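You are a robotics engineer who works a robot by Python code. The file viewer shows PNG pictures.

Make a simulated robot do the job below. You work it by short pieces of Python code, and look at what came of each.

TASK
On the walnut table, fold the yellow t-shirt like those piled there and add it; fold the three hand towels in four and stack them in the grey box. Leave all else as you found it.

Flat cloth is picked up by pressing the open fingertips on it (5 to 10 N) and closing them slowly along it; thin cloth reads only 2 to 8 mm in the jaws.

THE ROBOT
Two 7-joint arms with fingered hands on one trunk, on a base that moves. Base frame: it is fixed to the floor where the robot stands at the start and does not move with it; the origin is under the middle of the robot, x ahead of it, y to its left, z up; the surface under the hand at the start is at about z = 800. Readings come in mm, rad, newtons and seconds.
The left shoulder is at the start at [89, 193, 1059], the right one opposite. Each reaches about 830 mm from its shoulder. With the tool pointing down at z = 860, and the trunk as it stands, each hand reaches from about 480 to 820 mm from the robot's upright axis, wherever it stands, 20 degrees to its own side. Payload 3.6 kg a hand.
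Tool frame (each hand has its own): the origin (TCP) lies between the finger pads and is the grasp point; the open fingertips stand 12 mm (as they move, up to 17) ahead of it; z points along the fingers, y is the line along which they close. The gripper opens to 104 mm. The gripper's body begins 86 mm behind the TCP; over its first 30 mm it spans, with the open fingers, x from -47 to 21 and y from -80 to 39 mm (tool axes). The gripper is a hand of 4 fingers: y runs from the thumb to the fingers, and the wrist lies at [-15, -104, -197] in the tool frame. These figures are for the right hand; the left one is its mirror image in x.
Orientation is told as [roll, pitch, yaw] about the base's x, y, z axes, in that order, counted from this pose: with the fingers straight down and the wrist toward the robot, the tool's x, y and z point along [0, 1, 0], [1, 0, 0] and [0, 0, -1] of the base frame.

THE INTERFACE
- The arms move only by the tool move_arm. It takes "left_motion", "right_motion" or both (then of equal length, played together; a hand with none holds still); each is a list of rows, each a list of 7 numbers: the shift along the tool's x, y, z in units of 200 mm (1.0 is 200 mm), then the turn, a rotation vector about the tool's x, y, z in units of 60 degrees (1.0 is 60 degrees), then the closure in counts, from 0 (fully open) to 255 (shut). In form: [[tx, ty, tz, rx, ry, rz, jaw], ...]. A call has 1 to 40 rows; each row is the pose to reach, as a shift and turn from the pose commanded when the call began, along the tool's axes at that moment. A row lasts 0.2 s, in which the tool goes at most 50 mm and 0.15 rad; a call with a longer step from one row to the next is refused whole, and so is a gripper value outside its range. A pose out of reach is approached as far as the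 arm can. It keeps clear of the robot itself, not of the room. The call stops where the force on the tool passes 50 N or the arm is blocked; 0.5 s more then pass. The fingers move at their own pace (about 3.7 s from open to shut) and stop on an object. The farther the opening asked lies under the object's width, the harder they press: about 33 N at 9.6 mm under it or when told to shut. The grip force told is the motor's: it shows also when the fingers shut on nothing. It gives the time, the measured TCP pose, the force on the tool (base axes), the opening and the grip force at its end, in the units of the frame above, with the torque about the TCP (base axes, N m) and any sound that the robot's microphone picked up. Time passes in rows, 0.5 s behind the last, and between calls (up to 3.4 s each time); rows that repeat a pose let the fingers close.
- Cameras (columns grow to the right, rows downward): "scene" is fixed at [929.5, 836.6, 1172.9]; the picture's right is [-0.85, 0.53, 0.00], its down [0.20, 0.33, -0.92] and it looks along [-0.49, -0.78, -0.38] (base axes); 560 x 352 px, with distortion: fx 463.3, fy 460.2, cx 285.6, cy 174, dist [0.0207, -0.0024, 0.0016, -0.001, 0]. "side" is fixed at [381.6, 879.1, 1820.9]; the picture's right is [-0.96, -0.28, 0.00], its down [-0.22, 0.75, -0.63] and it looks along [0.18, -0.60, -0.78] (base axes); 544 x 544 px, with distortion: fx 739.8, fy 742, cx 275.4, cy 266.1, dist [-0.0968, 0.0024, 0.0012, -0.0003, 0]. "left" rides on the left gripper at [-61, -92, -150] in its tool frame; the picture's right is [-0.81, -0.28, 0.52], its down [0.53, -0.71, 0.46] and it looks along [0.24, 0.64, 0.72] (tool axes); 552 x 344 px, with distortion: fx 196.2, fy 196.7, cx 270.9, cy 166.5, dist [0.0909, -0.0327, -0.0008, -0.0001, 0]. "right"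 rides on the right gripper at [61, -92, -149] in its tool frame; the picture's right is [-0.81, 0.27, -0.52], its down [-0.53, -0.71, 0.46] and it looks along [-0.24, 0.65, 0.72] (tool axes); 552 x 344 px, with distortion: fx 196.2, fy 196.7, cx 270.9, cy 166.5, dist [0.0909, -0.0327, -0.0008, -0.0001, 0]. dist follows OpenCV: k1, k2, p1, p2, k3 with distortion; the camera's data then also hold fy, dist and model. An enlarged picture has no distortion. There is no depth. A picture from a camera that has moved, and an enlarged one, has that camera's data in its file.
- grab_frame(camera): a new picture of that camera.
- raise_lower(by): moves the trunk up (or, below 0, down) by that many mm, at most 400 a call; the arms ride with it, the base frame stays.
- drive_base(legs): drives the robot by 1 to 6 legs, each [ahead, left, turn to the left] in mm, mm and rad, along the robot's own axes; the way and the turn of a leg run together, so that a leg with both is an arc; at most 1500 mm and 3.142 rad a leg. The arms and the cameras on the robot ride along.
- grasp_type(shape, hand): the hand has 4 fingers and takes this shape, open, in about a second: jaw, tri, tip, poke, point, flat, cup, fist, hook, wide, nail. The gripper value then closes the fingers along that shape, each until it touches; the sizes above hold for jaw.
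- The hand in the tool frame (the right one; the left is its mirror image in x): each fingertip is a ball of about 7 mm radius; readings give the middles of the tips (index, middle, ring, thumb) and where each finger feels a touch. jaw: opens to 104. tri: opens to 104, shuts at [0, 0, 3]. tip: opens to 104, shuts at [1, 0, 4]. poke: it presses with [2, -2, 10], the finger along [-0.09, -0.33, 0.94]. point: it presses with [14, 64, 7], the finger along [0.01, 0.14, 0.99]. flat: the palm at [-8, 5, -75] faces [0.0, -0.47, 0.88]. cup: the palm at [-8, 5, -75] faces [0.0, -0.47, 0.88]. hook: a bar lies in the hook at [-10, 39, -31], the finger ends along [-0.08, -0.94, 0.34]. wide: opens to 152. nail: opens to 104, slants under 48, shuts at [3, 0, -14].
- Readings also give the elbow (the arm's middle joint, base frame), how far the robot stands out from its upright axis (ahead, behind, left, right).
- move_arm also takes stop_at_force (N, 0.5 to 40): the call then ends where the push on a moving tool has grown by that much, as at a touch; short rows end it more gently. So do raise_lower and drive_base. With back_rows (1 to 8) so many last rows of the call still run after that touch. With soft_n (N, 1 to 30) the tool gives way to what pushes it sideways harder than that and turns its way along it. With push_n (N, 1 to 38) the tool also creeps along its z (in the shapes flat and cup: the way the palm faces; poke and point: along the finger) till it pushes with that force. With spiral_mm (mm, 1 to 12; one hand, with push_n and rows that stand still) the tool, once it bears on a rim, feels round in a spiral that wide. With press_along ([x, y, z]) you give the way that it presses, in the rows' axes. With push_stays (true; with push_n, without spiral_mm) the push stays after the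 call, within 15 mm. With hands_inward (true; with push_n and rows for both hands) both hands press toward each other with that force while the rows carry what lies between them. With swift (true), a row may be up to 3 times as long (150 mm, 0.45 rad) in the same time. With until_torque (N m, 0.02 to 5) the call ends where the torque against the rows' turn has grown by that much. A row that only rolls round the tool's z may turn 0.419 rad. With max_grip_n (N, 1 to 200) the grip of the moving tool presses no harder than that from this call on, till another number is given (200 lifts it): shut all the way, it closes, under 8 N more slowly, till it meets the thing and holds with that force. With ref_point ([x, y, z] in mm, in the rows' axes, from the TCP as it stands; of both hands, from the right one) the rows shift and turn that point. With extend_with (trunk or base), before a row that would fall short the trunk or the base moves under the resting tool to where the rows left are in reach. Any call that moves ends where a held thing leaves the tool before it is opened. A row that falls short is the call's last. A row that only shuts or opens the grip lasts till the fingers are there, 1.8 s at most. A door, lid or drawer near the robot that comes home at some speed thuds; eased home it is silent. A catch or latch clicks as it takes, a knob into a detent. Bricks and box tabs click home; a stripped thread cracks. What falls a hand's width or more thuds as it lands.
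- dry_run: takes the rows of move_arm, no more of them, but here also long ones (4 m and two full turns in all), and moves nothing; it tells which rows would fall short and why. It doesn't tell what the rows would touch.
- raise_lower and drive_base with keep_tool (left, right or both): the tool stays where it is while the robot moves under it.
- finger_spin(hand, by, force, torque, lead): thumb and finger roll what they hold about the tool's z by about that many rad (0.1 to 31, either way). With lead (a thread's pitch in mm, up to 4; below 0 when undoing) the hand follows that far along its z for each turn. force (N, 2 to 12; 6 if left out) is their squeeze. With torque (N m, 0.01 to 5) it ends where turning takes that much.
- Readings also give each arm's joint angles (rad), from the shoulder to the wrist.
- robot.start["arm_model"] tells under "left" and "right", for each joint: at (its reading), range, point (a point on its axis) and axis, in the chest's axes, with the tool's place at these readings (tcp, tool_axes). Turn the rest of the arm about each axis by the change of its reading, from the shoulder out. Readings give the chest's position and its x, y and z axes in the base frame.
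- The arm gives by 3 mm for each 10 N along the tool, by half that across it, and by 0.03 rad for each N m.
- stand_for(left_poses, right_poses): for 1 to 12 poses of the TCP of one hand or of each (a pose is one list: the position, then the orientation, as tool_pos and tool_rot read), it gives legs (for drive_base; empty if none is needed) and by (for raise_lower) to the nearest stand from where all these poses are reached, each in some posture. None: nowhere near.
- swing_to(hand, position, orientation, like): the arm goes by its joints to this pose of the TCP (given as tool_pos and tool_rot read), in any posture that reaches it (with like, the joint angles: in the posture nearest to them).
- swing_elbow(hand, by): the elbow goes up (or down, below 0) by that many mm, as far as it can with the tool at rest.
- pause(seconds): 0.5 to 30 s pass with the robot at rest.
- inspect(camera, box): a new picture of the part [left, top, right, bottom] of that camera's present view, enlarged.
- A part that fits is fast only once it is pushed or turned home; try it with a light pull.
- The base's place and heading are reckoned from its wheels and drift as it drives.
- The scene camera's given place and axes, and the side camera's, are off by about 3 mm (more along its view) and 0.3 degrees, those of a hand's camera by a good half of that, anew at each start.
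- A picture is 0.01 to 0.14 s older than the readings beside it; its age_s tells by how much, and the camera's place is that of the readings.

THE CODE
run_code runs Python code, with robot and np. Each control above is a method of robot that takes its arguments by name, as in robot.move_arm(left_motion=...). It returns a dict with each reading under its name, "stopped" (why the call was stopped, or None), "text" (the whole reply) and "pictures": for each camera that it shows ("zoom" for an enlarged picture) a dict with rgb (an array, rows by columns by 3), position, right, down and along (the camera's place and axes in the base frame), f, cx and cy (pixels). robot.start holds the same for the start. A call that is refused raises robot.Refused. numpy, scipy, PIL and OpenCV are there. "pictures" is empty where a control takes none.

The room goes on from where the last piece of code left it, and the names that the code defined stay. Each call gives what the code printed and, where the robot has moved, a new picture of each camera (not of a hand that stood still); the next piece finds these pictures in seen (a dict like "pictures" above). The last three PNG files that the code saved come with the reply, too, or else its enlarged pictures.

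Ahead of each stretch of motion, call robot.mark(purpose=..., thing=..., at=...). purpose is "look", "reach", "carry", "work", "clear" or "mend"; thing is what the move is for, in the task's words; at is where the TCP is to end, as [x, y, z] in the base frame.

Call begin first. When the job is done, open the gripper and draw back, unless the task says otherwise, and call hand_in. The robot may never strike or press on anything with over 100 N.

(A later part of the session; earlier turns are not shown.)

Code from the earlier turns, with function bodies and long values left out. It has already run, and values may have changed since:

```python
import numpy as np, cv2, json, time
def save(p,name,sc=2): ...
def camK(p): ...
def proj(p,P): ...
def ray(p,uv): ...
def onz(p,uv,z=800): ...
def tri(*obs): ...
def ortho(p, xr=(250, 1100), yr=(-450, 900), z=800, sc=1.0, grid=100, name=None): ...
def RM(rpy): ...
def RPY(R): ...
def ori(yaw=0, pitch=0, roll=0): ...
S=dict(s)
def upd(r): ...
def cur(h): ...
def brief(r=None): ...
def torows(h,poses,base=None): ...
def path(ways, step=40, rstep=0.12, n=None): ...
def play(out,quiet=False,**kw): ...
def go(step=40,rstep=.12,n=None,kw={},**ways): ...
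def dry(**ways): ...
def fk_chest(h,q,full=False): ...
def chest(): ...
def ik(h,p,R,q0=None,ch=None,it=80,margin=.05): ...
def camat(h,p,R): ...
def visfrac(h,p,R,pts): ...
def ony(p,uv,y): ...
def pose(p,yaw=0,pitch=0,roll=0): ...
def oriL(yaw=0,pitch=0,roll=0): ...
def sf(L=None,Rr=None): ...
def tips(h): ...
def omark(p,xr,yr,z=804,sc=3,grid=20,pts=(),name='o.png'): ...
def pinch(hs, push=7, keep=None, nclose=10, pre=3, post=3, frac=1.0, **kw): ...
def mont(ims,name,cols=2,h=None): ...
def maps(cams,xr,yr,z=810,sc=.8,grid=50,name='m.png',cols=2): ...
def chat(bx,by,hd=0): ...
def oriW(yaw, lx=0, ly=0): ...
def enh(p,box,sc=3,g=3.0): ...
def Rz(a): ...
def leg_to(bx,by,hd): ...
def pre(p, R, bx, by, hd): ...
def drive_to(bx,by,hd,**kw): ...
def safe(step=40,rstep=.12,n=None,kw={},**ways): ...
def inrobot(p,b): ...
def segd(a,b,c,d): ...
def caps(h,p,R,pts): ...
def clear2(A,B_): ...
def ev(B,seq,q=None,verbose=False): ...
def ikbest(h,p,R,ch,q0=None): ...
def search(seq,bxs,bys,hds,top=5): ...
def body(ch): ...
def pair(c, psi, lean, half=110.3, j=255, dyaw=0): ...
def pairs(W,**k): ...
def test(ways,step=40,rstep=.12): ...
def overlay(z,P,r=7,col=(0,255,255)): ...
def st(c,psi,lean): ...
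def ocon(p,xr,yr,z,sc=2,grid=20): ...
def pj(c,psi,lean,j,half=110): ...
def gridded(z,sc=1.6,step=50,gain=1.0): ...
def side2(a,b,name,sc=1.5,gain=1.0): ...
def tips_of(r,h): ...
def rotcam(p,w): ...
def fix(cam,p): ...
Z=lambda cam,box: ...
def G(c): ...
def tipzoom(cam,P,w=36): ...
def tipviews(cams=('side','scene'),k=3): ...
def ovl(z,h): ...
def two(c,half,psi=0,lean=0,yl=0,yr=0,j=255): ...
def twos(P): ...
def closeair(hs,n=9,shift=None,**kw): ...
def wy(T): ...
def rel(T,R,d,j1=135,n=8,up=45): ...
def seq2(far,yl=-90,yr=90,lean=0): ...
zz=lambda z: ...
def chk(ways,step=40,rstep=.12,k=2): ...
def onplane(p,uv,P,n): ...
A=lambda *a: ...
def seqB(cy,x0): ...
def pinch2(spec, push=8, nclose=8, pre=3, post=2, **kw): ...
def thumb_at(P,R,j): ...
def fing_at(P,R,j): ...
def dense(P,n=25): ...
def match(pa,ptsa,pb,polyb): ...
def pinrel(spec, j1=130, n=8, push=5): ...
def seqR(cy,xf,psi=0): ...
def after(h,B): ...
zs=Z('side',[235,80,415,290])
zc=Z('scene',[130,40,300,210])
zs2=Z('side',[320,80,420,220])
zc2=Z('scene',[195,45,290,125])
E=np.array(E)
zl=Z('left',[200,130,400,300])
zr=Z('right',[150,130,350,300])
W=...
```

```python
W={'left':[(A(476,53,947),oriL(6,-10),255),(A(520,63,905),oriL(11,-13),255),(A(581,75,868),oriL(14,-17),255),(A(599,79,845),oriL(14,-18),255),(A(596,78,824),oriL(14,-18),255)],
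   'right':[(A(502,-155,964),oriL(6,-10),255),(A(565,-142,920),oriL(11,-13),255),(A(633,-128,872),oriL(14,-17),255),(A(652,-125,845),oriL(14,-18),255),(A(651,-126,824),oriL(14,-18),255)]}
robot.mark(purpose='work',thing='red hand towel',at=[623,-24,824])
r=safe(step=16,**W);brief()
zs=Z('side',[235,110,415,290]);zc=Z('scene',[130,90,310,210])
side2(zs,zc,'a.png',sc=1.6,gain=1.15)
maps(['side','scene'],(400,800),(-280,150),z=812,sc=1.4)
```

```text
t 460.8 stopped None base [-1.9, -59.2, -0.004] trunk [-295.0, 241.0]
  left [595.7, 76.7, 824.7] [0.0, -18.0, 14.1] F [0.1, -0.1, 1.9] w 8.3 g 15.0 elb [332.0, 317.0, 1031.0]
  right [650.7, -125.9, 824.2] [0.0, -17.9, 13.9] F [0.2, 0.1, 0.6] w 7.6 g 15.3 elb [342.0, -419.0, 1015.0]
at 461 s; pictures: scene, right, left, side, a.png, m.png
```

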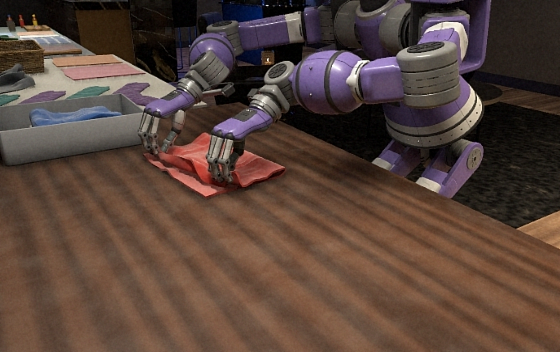

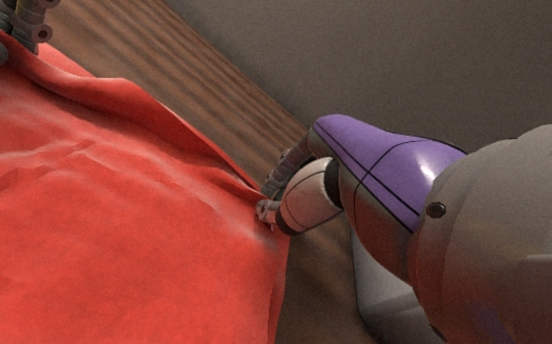

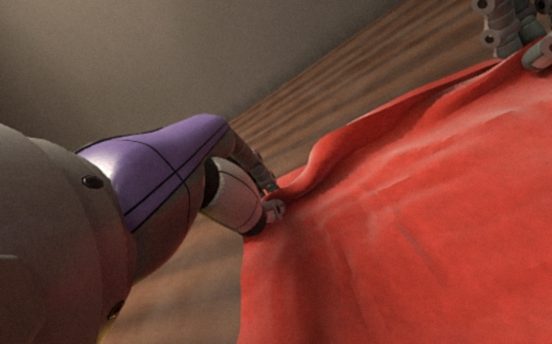

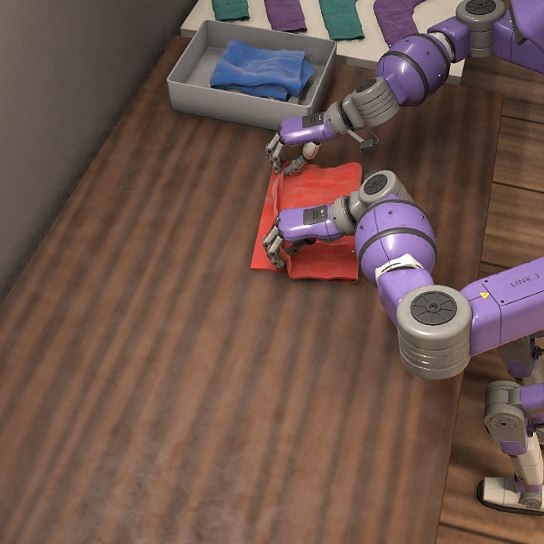

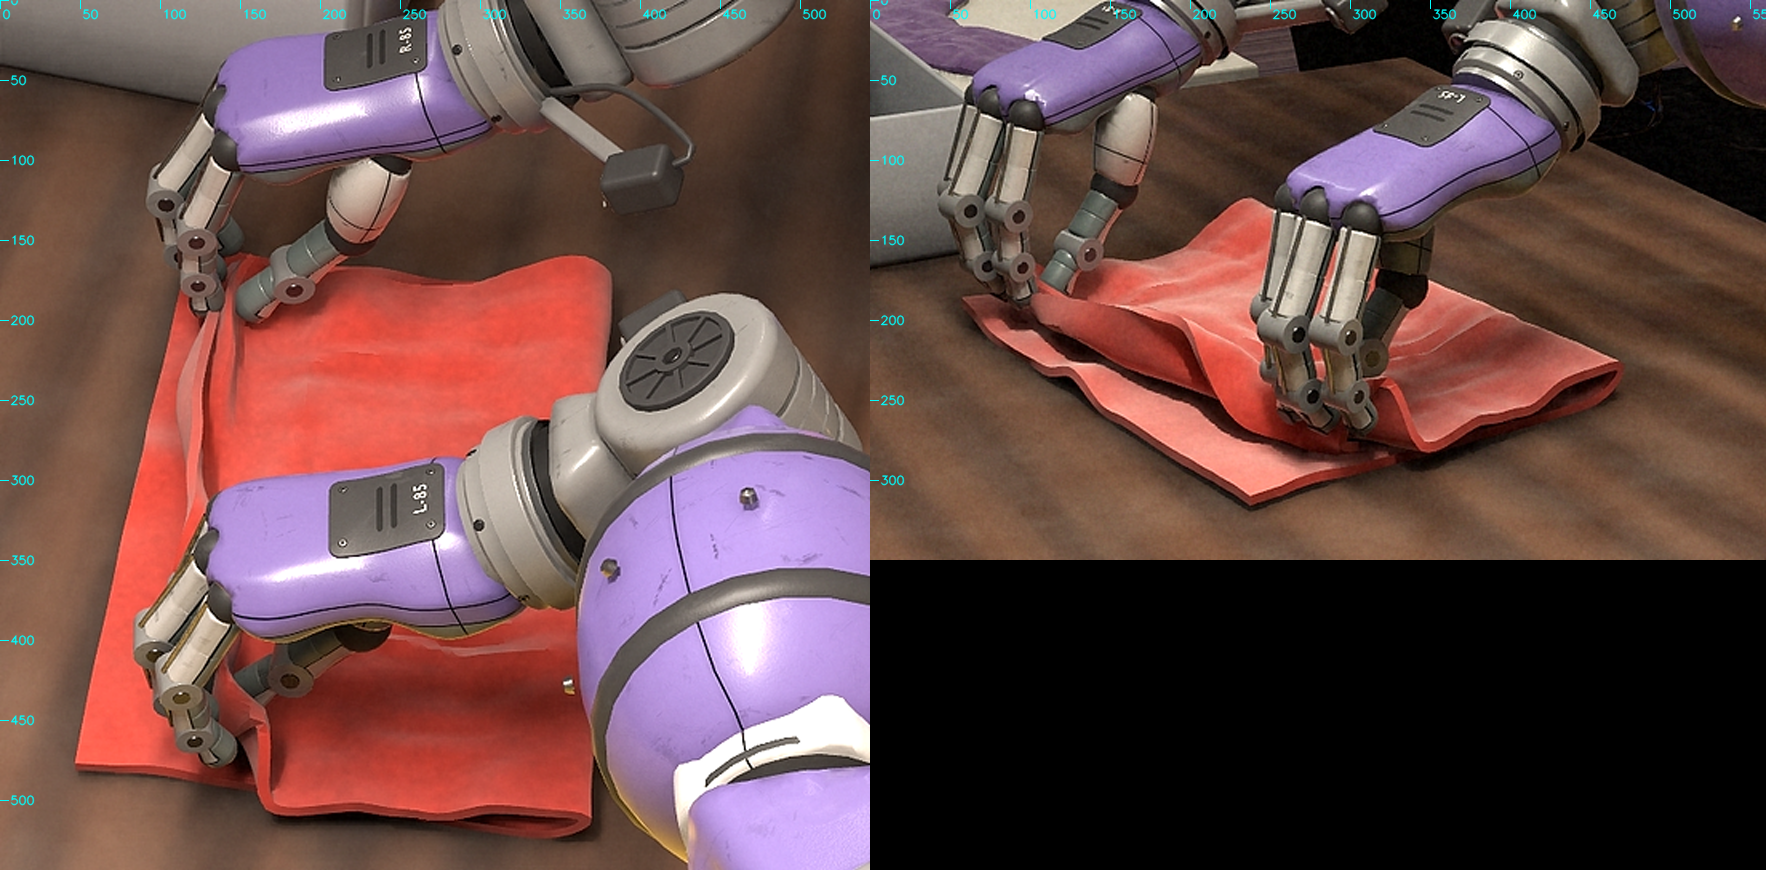

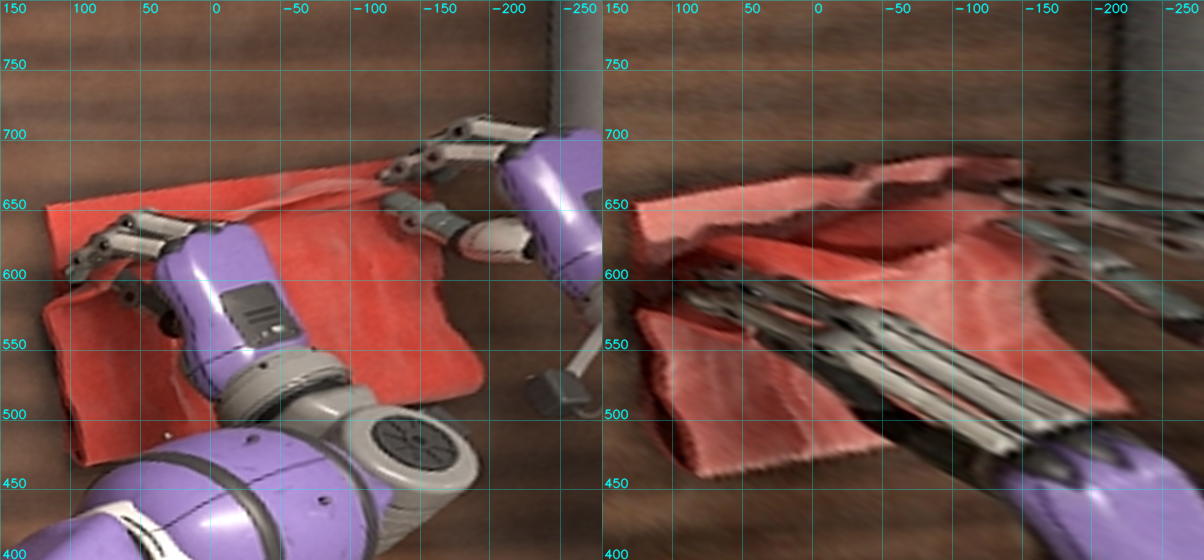

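```python
robot.mark(purpose='clear',thing='red hand towel',at=[645,-20,825])
r=pinrel({'left':(A(591,70,819),cur('left')[1],oriL(12,-19)),'right':(A(644,-127,818),cur('right')[1],oriL(12,-19))},j1=130,n=8,push=4)
zs=Z('side',[235,110,415,290]);zc=Z('scene',[130,90,310,210])
side2(zs,zc,'a.png',sc=1.6,gain=1.15)
```

```text
t 463.5 stopped None base [-1.9, -59.3, -0.004] trunk [-295.0, 241.0]
  left [615.4, 77.0, 828.8] [-0.4, -18.9, 12.0] F [1.3, -1.6, 3.8] w 55.2 g 0.1 elb [332.0, 318.0, 1031.0]
  right [671.2, -125.7, 829.8] [0.2, -19.3, 11.9] F [0.8, 1.2, 4.5] w 54.5 g 0.1 elb [348.0, -409.0, 1013.0]
at 463 s; pictures: scene, right, left, side, a.png
```

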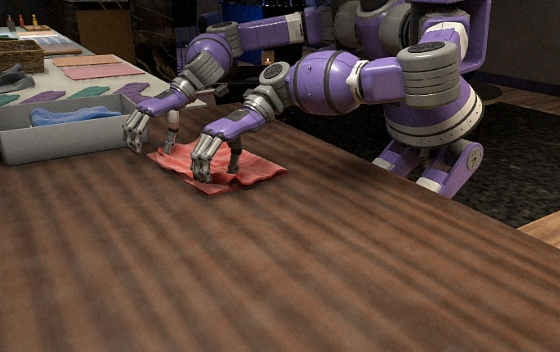

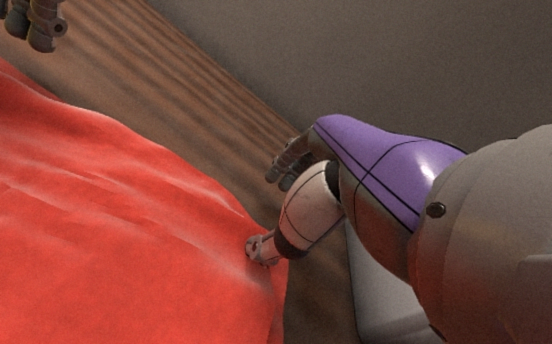

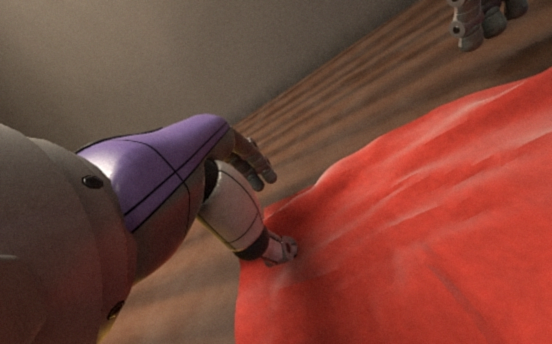

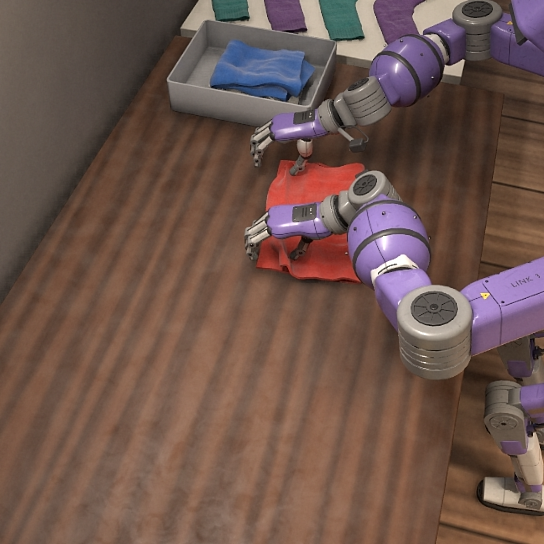

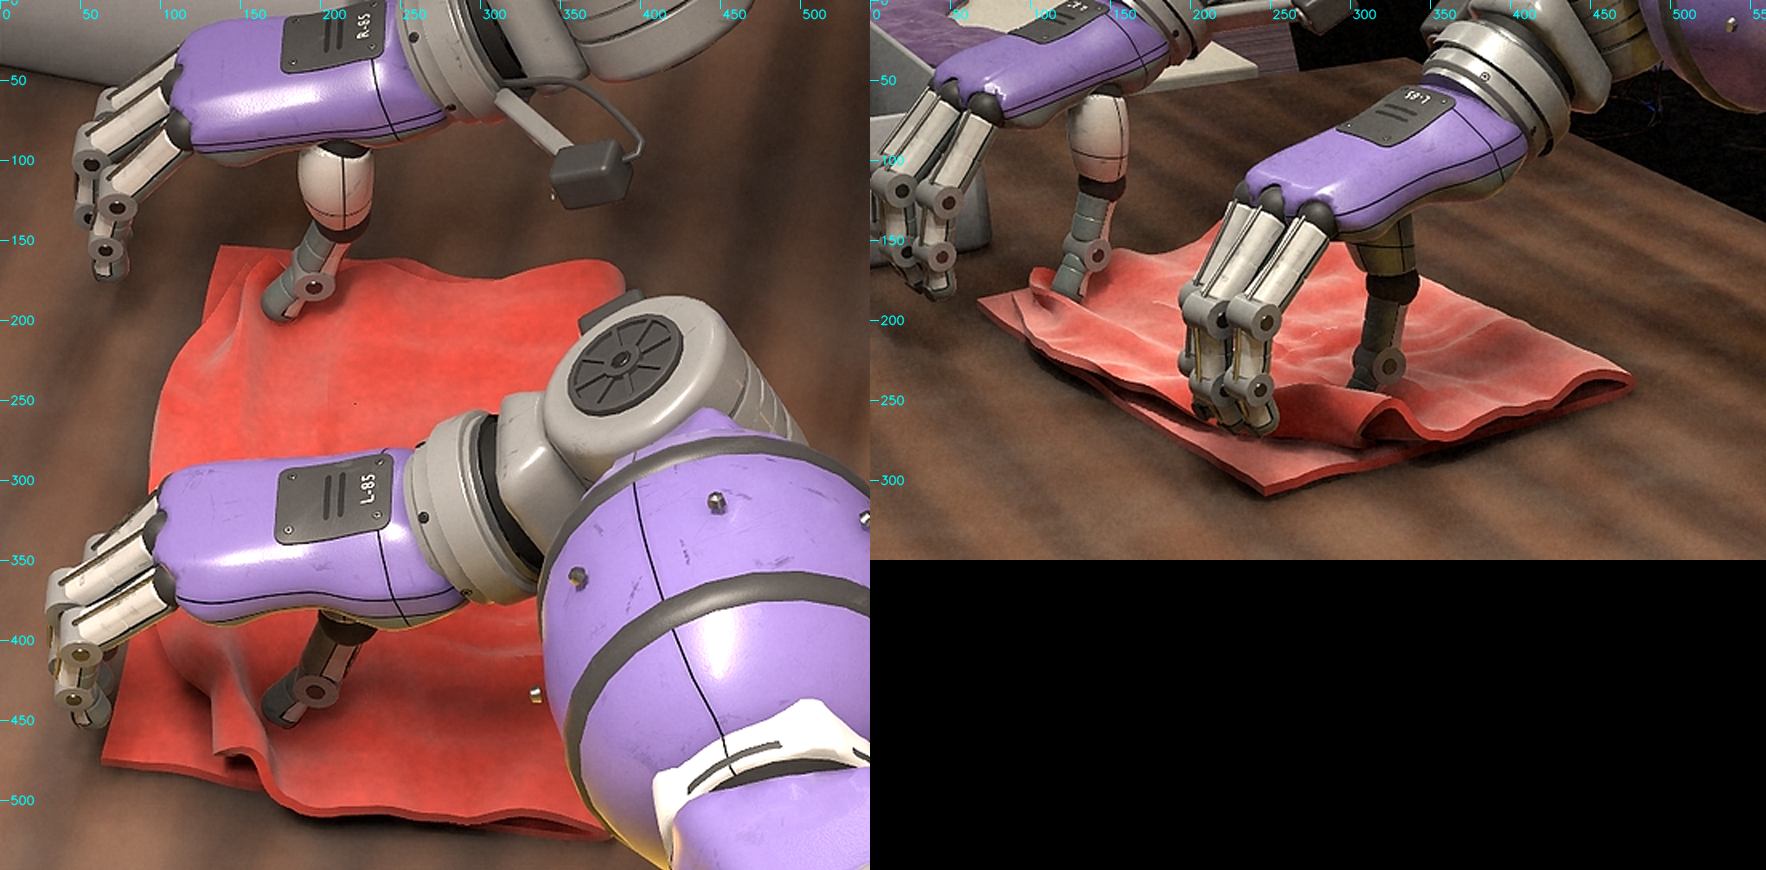

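```python
z1=Z('side',[245,235,315,295]);z2=Z('scene',[180,160,260,205])
side2(z1,z2,'a.png',sc=1.5,gain=1.2)
z3=Z('side',[260,140,330,205]);z4=Z('scene',[135,130,215,180])
side2(z3,z4,'b.png',sc=1.5,gain=1.2)
zl=Z('left',[200,150,400,300]);zr=Z('right',[150,150,350,300])
side2(zl,zr,'c.png',sc=1.5,gain=1.5)
print(np.round(tips('left')),np.round(tips('right')))
```

```text
[[648.  77. 835.]
 [644.  95. 835.]
 [640. 111. 839.]
 [580.  69. 814.]] [[ 701. -113.  837.]
 [ 703. -130.  836.]
 [ 708. -147.  841.]
 [ 636. -134.  814.]]
at 463 s; pictures: a.png, b.png, c.png
```

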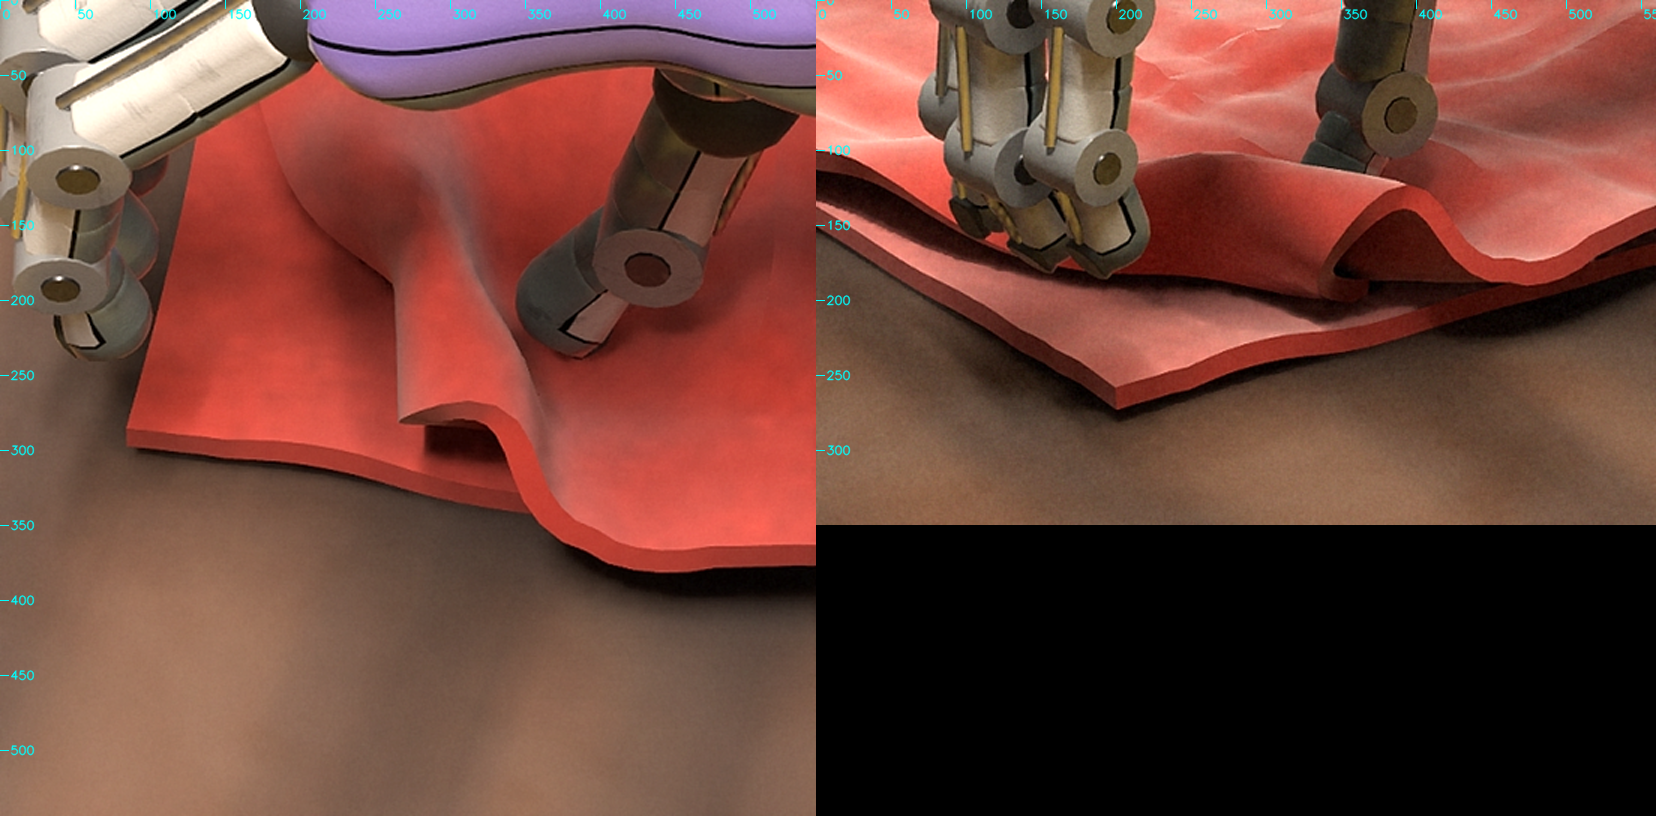

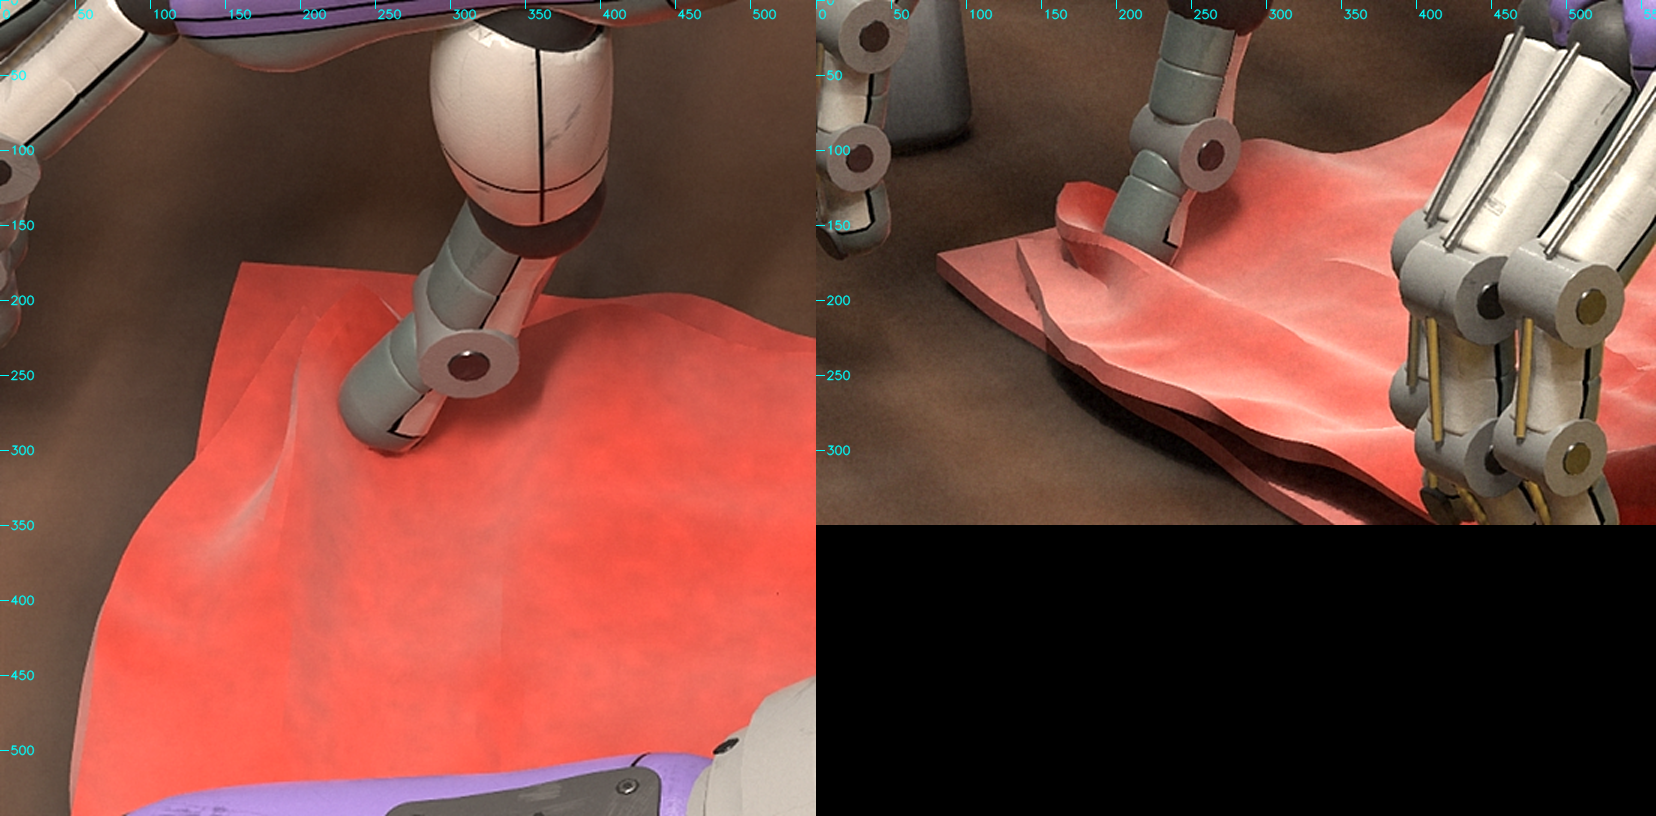

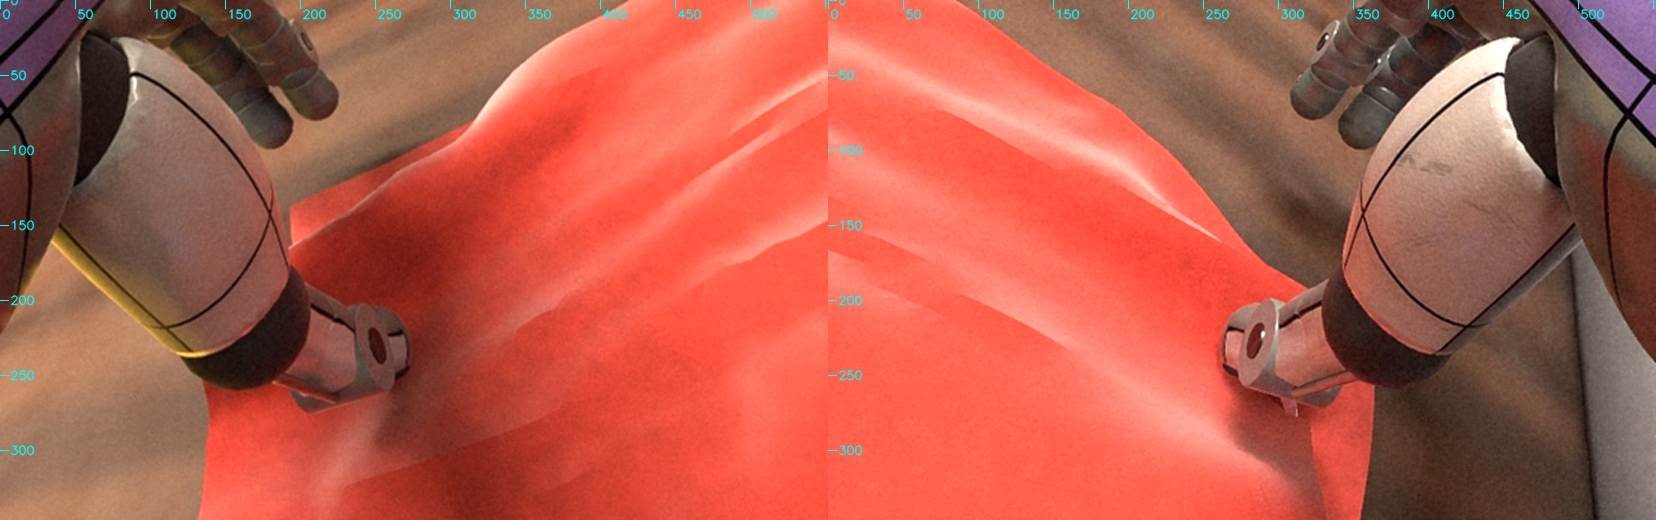

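```python
for nm,a,b in[('corner low',(85,286),(201,257)),('arch top',(312,268),(393,123)),('front',(266,280),(336,185)),('tip',(283,285),(367,195)),('valley',(420,365),(475,174))]:
    X,e=tri((z1,a),(z2,b));print(nm,np.round(X),np.round(e[0],1))
for nm,a,b in[('corner low',(161,175),(82,169)),('pleat top',(236,190),(170,121)),('tip',(203,205),(134,160)),('thumb',(258,270),(217,160))]:
    X,e=tri((z3,a),(z4,b));print(nm,np.round(X),np.round(e[0],1))
print(tri((z1,(375,205)),(z2,(345,115))))
print(S['left_fingertips'],S['right_fingertips'])
```

```text
corner low [643. 111. 808.] 1.5
arch top [589. 114. 836.] 2.4
front [602. 106. 817.] 2.1
tip [596. 107. 815.] 4.9
valley [564. 116. 815.] 0.5
corner low [ 676. -165.  805.] 2.0
pleat top [ 652. -146.  823.] 2.2
tip [ 662. -154.  809.] 1.7
thumb [ 642. -131.  812.] 1.8
(array([584.63006894,  80.27588994, 823.09740689]), [0.2534536684115113, 0.2534536684116367])
[[-6.6, 32.7, 4.2], [11.5, 32.4, 4.5], [27.9, 32.7, 0.0], [0.0, -39.0, 2.5]] [[6.4, 32.3, 4.0], [-10.4, 31.2, 4.0], [-28.3, 33.1, -0.1], [-0.6, -39.8, 3.0]]
at 463 s; pictures: none, as the robot has not moved
```

```python
robot.mark(purpose='mend',thing='red hand towel corner',at=[600,76,848])
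P=tips('left')[3]+zz(1.0)
def thumb_at2(P,R,j):
    w=104*(1-j/255);return np.array(P,float)-R@[0,-(13.5+w*0.5) if j<235 else -(13.5+w*.5)*(255-j)/20-5*(j-235)/20,2]
# thumb offsets seen: j=130 -> -39, shut on cloth -> -5
ty=lambda j:np.interp(j,[130,235,255],[-39,-10,-5])
o=[]
for i in range(1,9):
    u=i/8;j=130+125*u;R=oriL(12,-19+9*min(1,2*u))
    o.append((P-R@[0,ty(j),2.3],R,j))
o+=[o[-1]]*3
r=play({'left':o},quiet=True,max_grip_n=10);brief()
print(np.round(tips('left')))
p=cur('left')[0]
r=safe(step=10,left=[(A(p[0]+6,p[1]+1,838),oriL(12,-20),255),(A(p[0]+16,p[1]+3,850),oriL(12,-30),255)]);brief()
z1=Z('side',[235,215,325,300]);z2=Z('scene',[170,140,280,210])
side2(z1,z2,'a.png',sc=1.5,gain=1.2)
```

```text
t 466.2 stopped None base [-1.9, -59.2, -0.004] trunk [-295.0, 241.0]
  left [585.0, 70.5, 819.5] [0.1, -10.3, 12.0] F [1.4, -1.5, 6.5] w 0.0 g 10.3 elb [331.0, 319.0, 1032.0]
  right [670.6, -125.7, 828.7] [0.1, -19.2, 12.0] F [0.1, 1.0, 3.1] w 49.9 g 0.1 elb [347.0, -409.0, 1013.0]
[[593.  66. 816.]
 [588.  82. 814.]
 [578.  97. 819.]
 [576.  68. 814.]]
t 467.7 stopped None base [-1.9, -59.2, -0.004] trunk [-295.0, 241.0]
  left [599.6, 74.1, 846.5] [-0.2, -29.7, 12.1] F [-0.3, -0.4, 0.1] w 0.0 g 9.3 elb [329.0, 321.0, 1024.0]
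  right [671.0, -125.6, 828.6] [0.1, -19.3, 12.0] F [0.7, 1.0, 2.6] w 51.1 g 0.1 elb [347.0, -409.0, 1013.0]
at 468 s; pictures: scene, right, left, side, a.png
```

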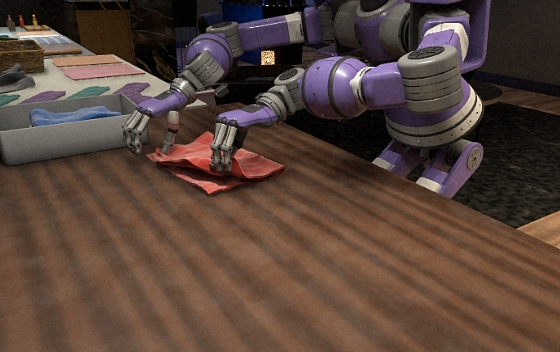

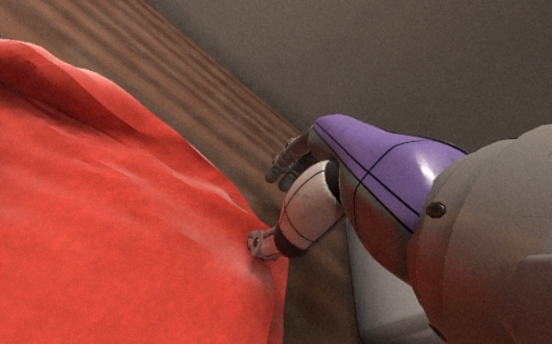

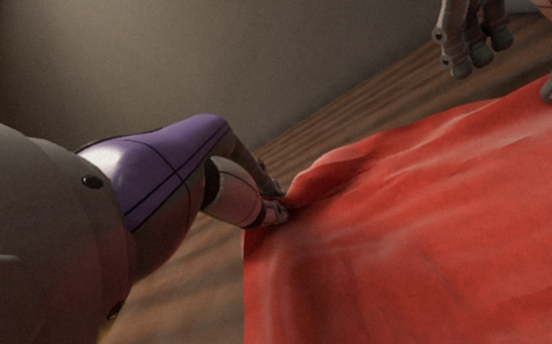

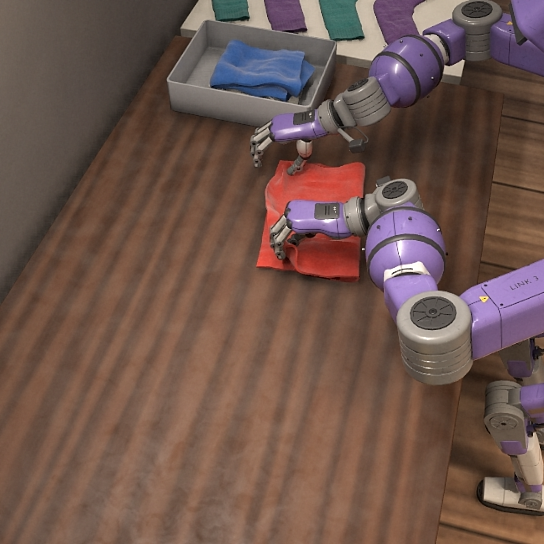

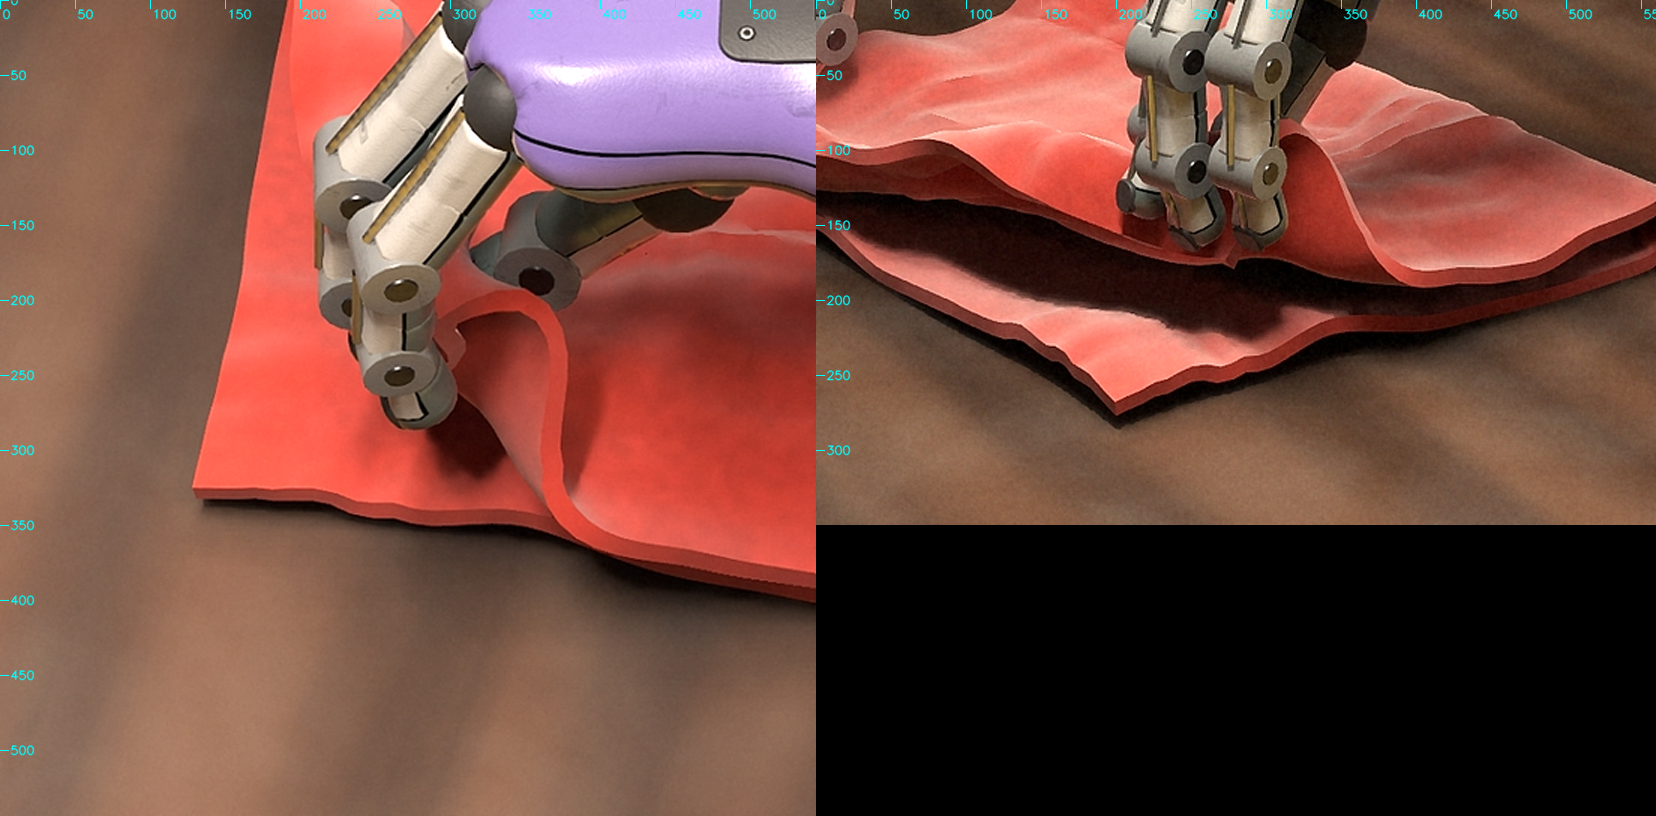

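```python
robot.mark(purpose='mend',thing='red hand towel corner',at=[620,78,862])
P=tips('left')[3].copy();R=oriL(12,-30)
ty=lambda j:np.interp(j,[130,255],[-34.5,-8])
o=[(P-R@[0,ty(j),2.3],R,j) for j in np.linspace(255,130,9)[1:]]
o+=[o[-1]]
r=play({'left':o},quiet=True);brief()
z1=Z('side',[235,215,325,300]);z2=Z('scene',[170,140,280,210])
side2(z1,z2,'a.png',sc=1.5,gain=1.2)
```

```text
t 470.1 stopped None base [-1.9, -59.2, -0.004] trunk [-295.0, 241.0]
  left [622.0, 77.1, 856.1] [0.1, -29.9, 12.0] F [-0.5, -0.1, 0.1] w 49.0 g 0.0 elb [332.0, 317.0, 1032.0]
  right [670.9, -125.6, 828.9] [0.1, -19.2, 12.0] F [0.6, 0.9, 3.3] w 50.6 g 0.1 elb [347.0, -409.0, 1013.0]
at 470 s; pictures: scene, left, side, a.png
```

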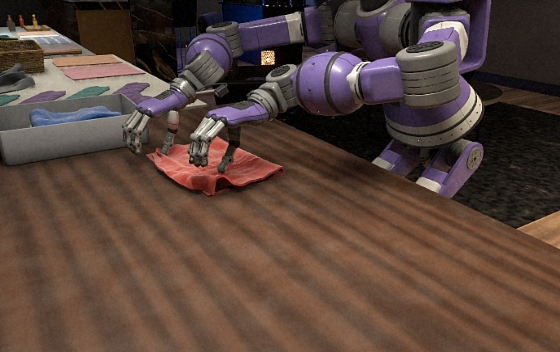

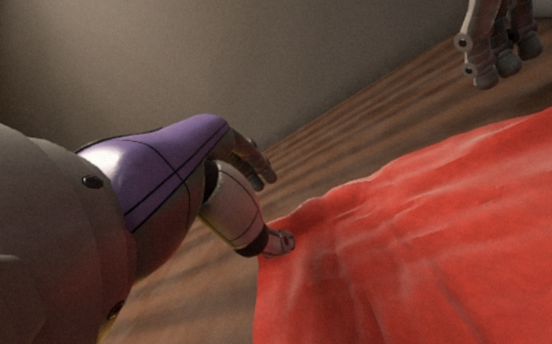

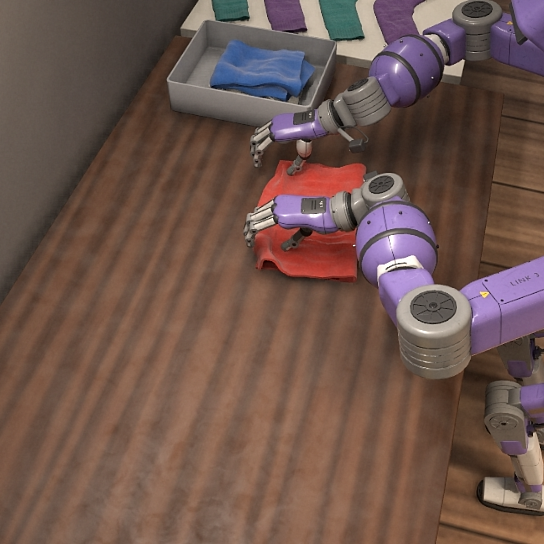

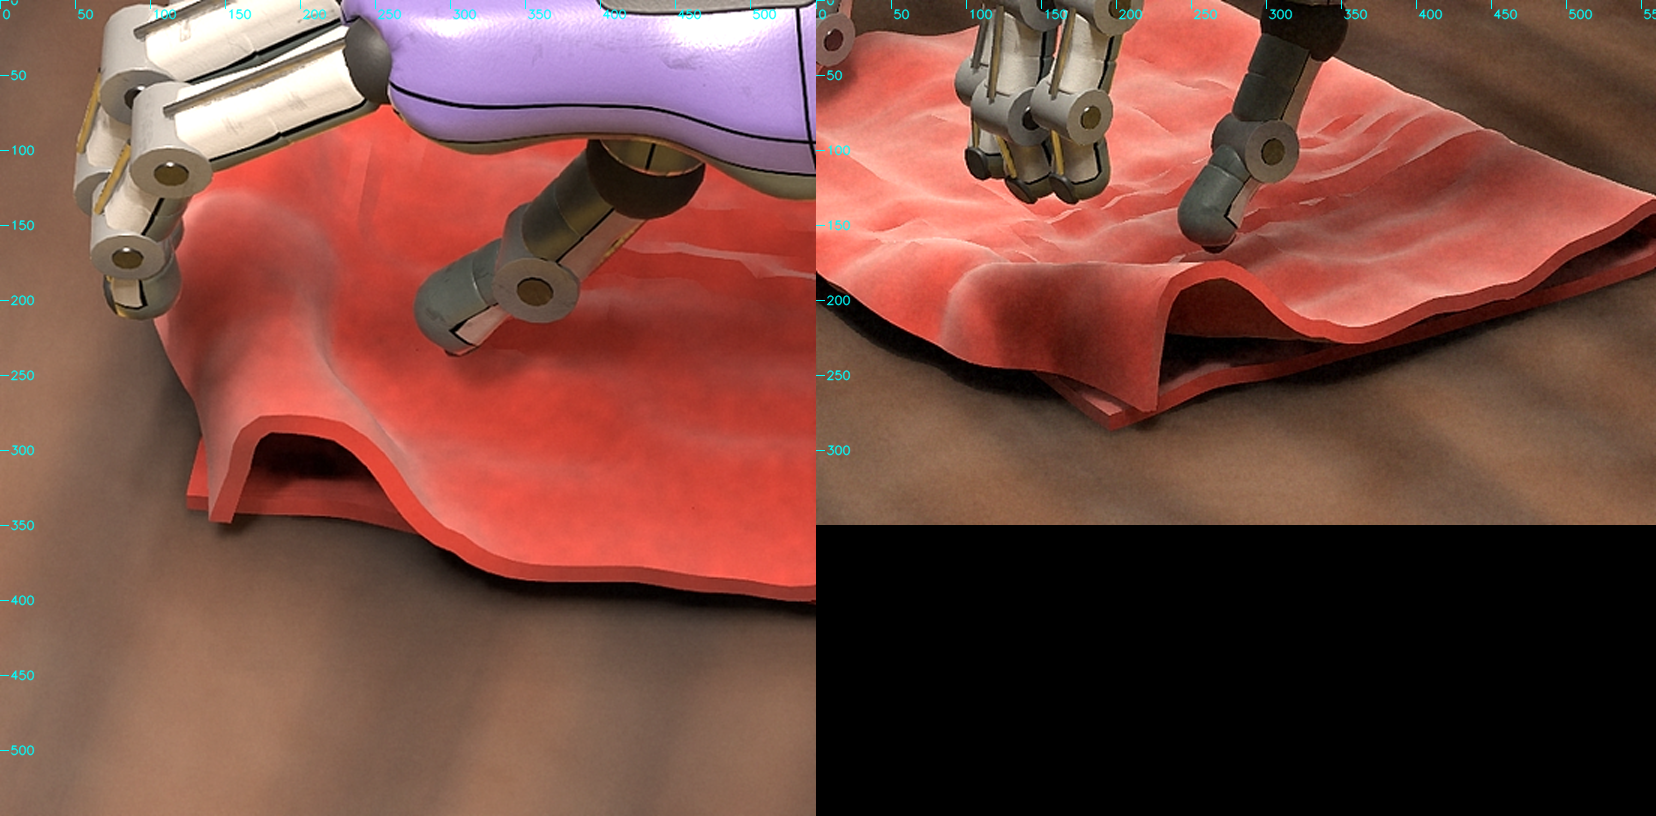

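```python
for nm,a,b in[('corner low',(125,330),(197,277)),('arch top',(195,277),(265,175)),('shoulder',(163,283),(235,183)),('tip',(142,347),(222,273)),('valley',(330,374),(355,217))]:
    X,e=tri((z1,a),(z2,b));print(nm,np.round(X),np.round(e[0],1))
z3=Z('side',[250,140,330,215]);z4=Z('scene',[135,130,215,180])
side2(z3,z4,'b.png',sc=1.5,gain=1.2)
maps([Z('side',[235,130,390,295]),Z('scene',[135,115,300,205])],(420,740),(-230,150),z=812,sc=1.8)
```

```text
corner low [644. 110. 805.] 1.8
arch top [619. 117. 844.] 3.3
shoulder [629. 118. 842.] 1.0
tip [637. 116. 808.] 1.8
valley [581. 117. 817.] 0.6
at 470 s; pictures: b.png, m.png
```

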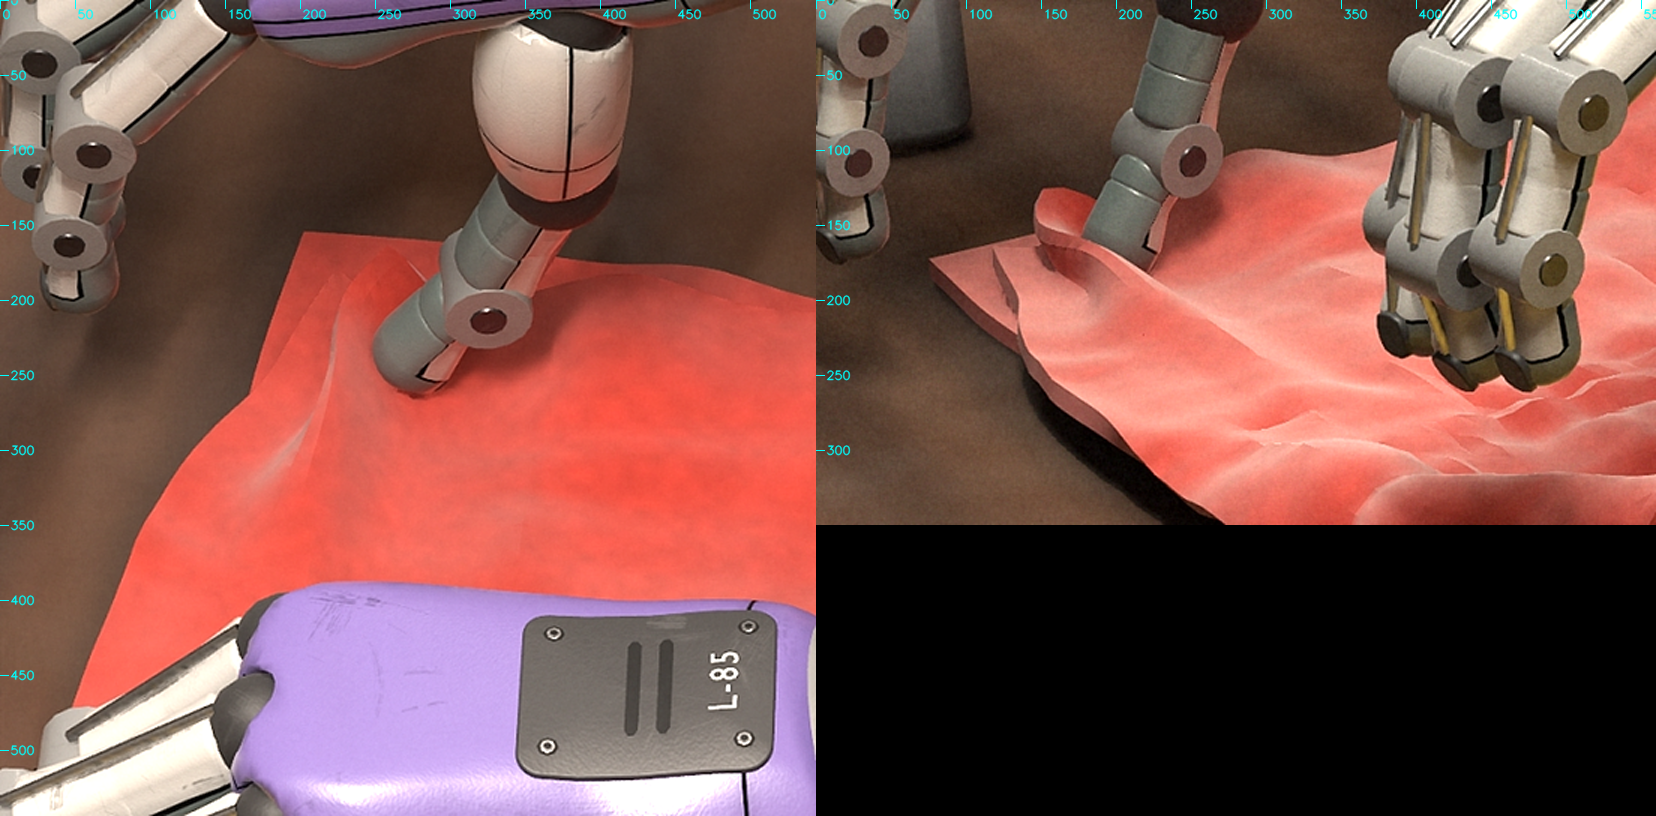

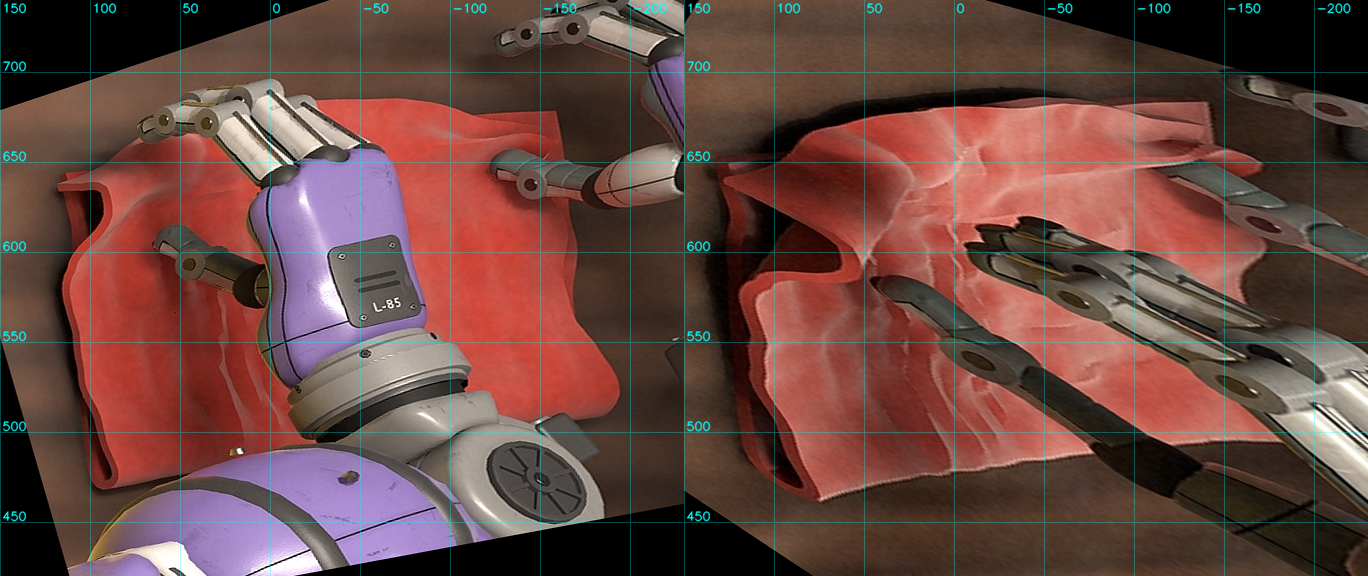

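```python
robot.mark(purpose='mend',thing='red hand towel corner',at=[618,94,826])
R=oriL(17,-8)
r=safe(step=14,left=[(A(622,90,846),oriL(15,-18),138),(A(619,94,826),R,142)])
r=closeair(['left'],n=7,max_grip_n=10);brief()
robot.mark(purpose='mend',thing='red hand towel corner',at=[572,86,875])
r=safe(step=14,left=[(A(612,93,850),oriL(15,-16),255),(A(572,86,876),oriL(12,-30),255)]);brief()
z1=Z('side',[235,200,365,300]);z2=Z('scene',[170,120,300,210])
side2(z1,z2,'a.png',sc=1.5,gain=1.2)
```

```text
t 474.7 stopped None base [-1.9, -59.2, -0.004] trunk [-295.0, 241.0]
  left [619.5, 94.4, 826.3] [0.3, -8.1, 16.8] F [-0.4, 0.1, 0.2] w 12.0 g 10.3 elb [337.0, 313.0, 1042.0]
  right [670.7, -125.7, 829.0] [0.1, -19.2, 12.0] F [0.1, 0.5, 3.6] w 50.6 g 0.0 elb [347.0, -409.0, 1013.0]
t 476.4 stopped None base [-1.9, -59.2, -0.004] trunk [-295.0, 241.0]
  left [571.7, 85.5, 875.6] [-0.2, -30.1, 12.3] F [0.3, -1.6, -0.3] w 9.9 g 9.8 elb [317.0, 338.0, 1041.0]
  right [670.7, -125.5, 828.9] [0.2, -19.2, 12.0] F [-0.2, 1.1, 3.9] w 50.6 g 0.1 elb [348.0, -409.0, 1013.0]
at 476 s; pictures: scene, left, side, a.png
```

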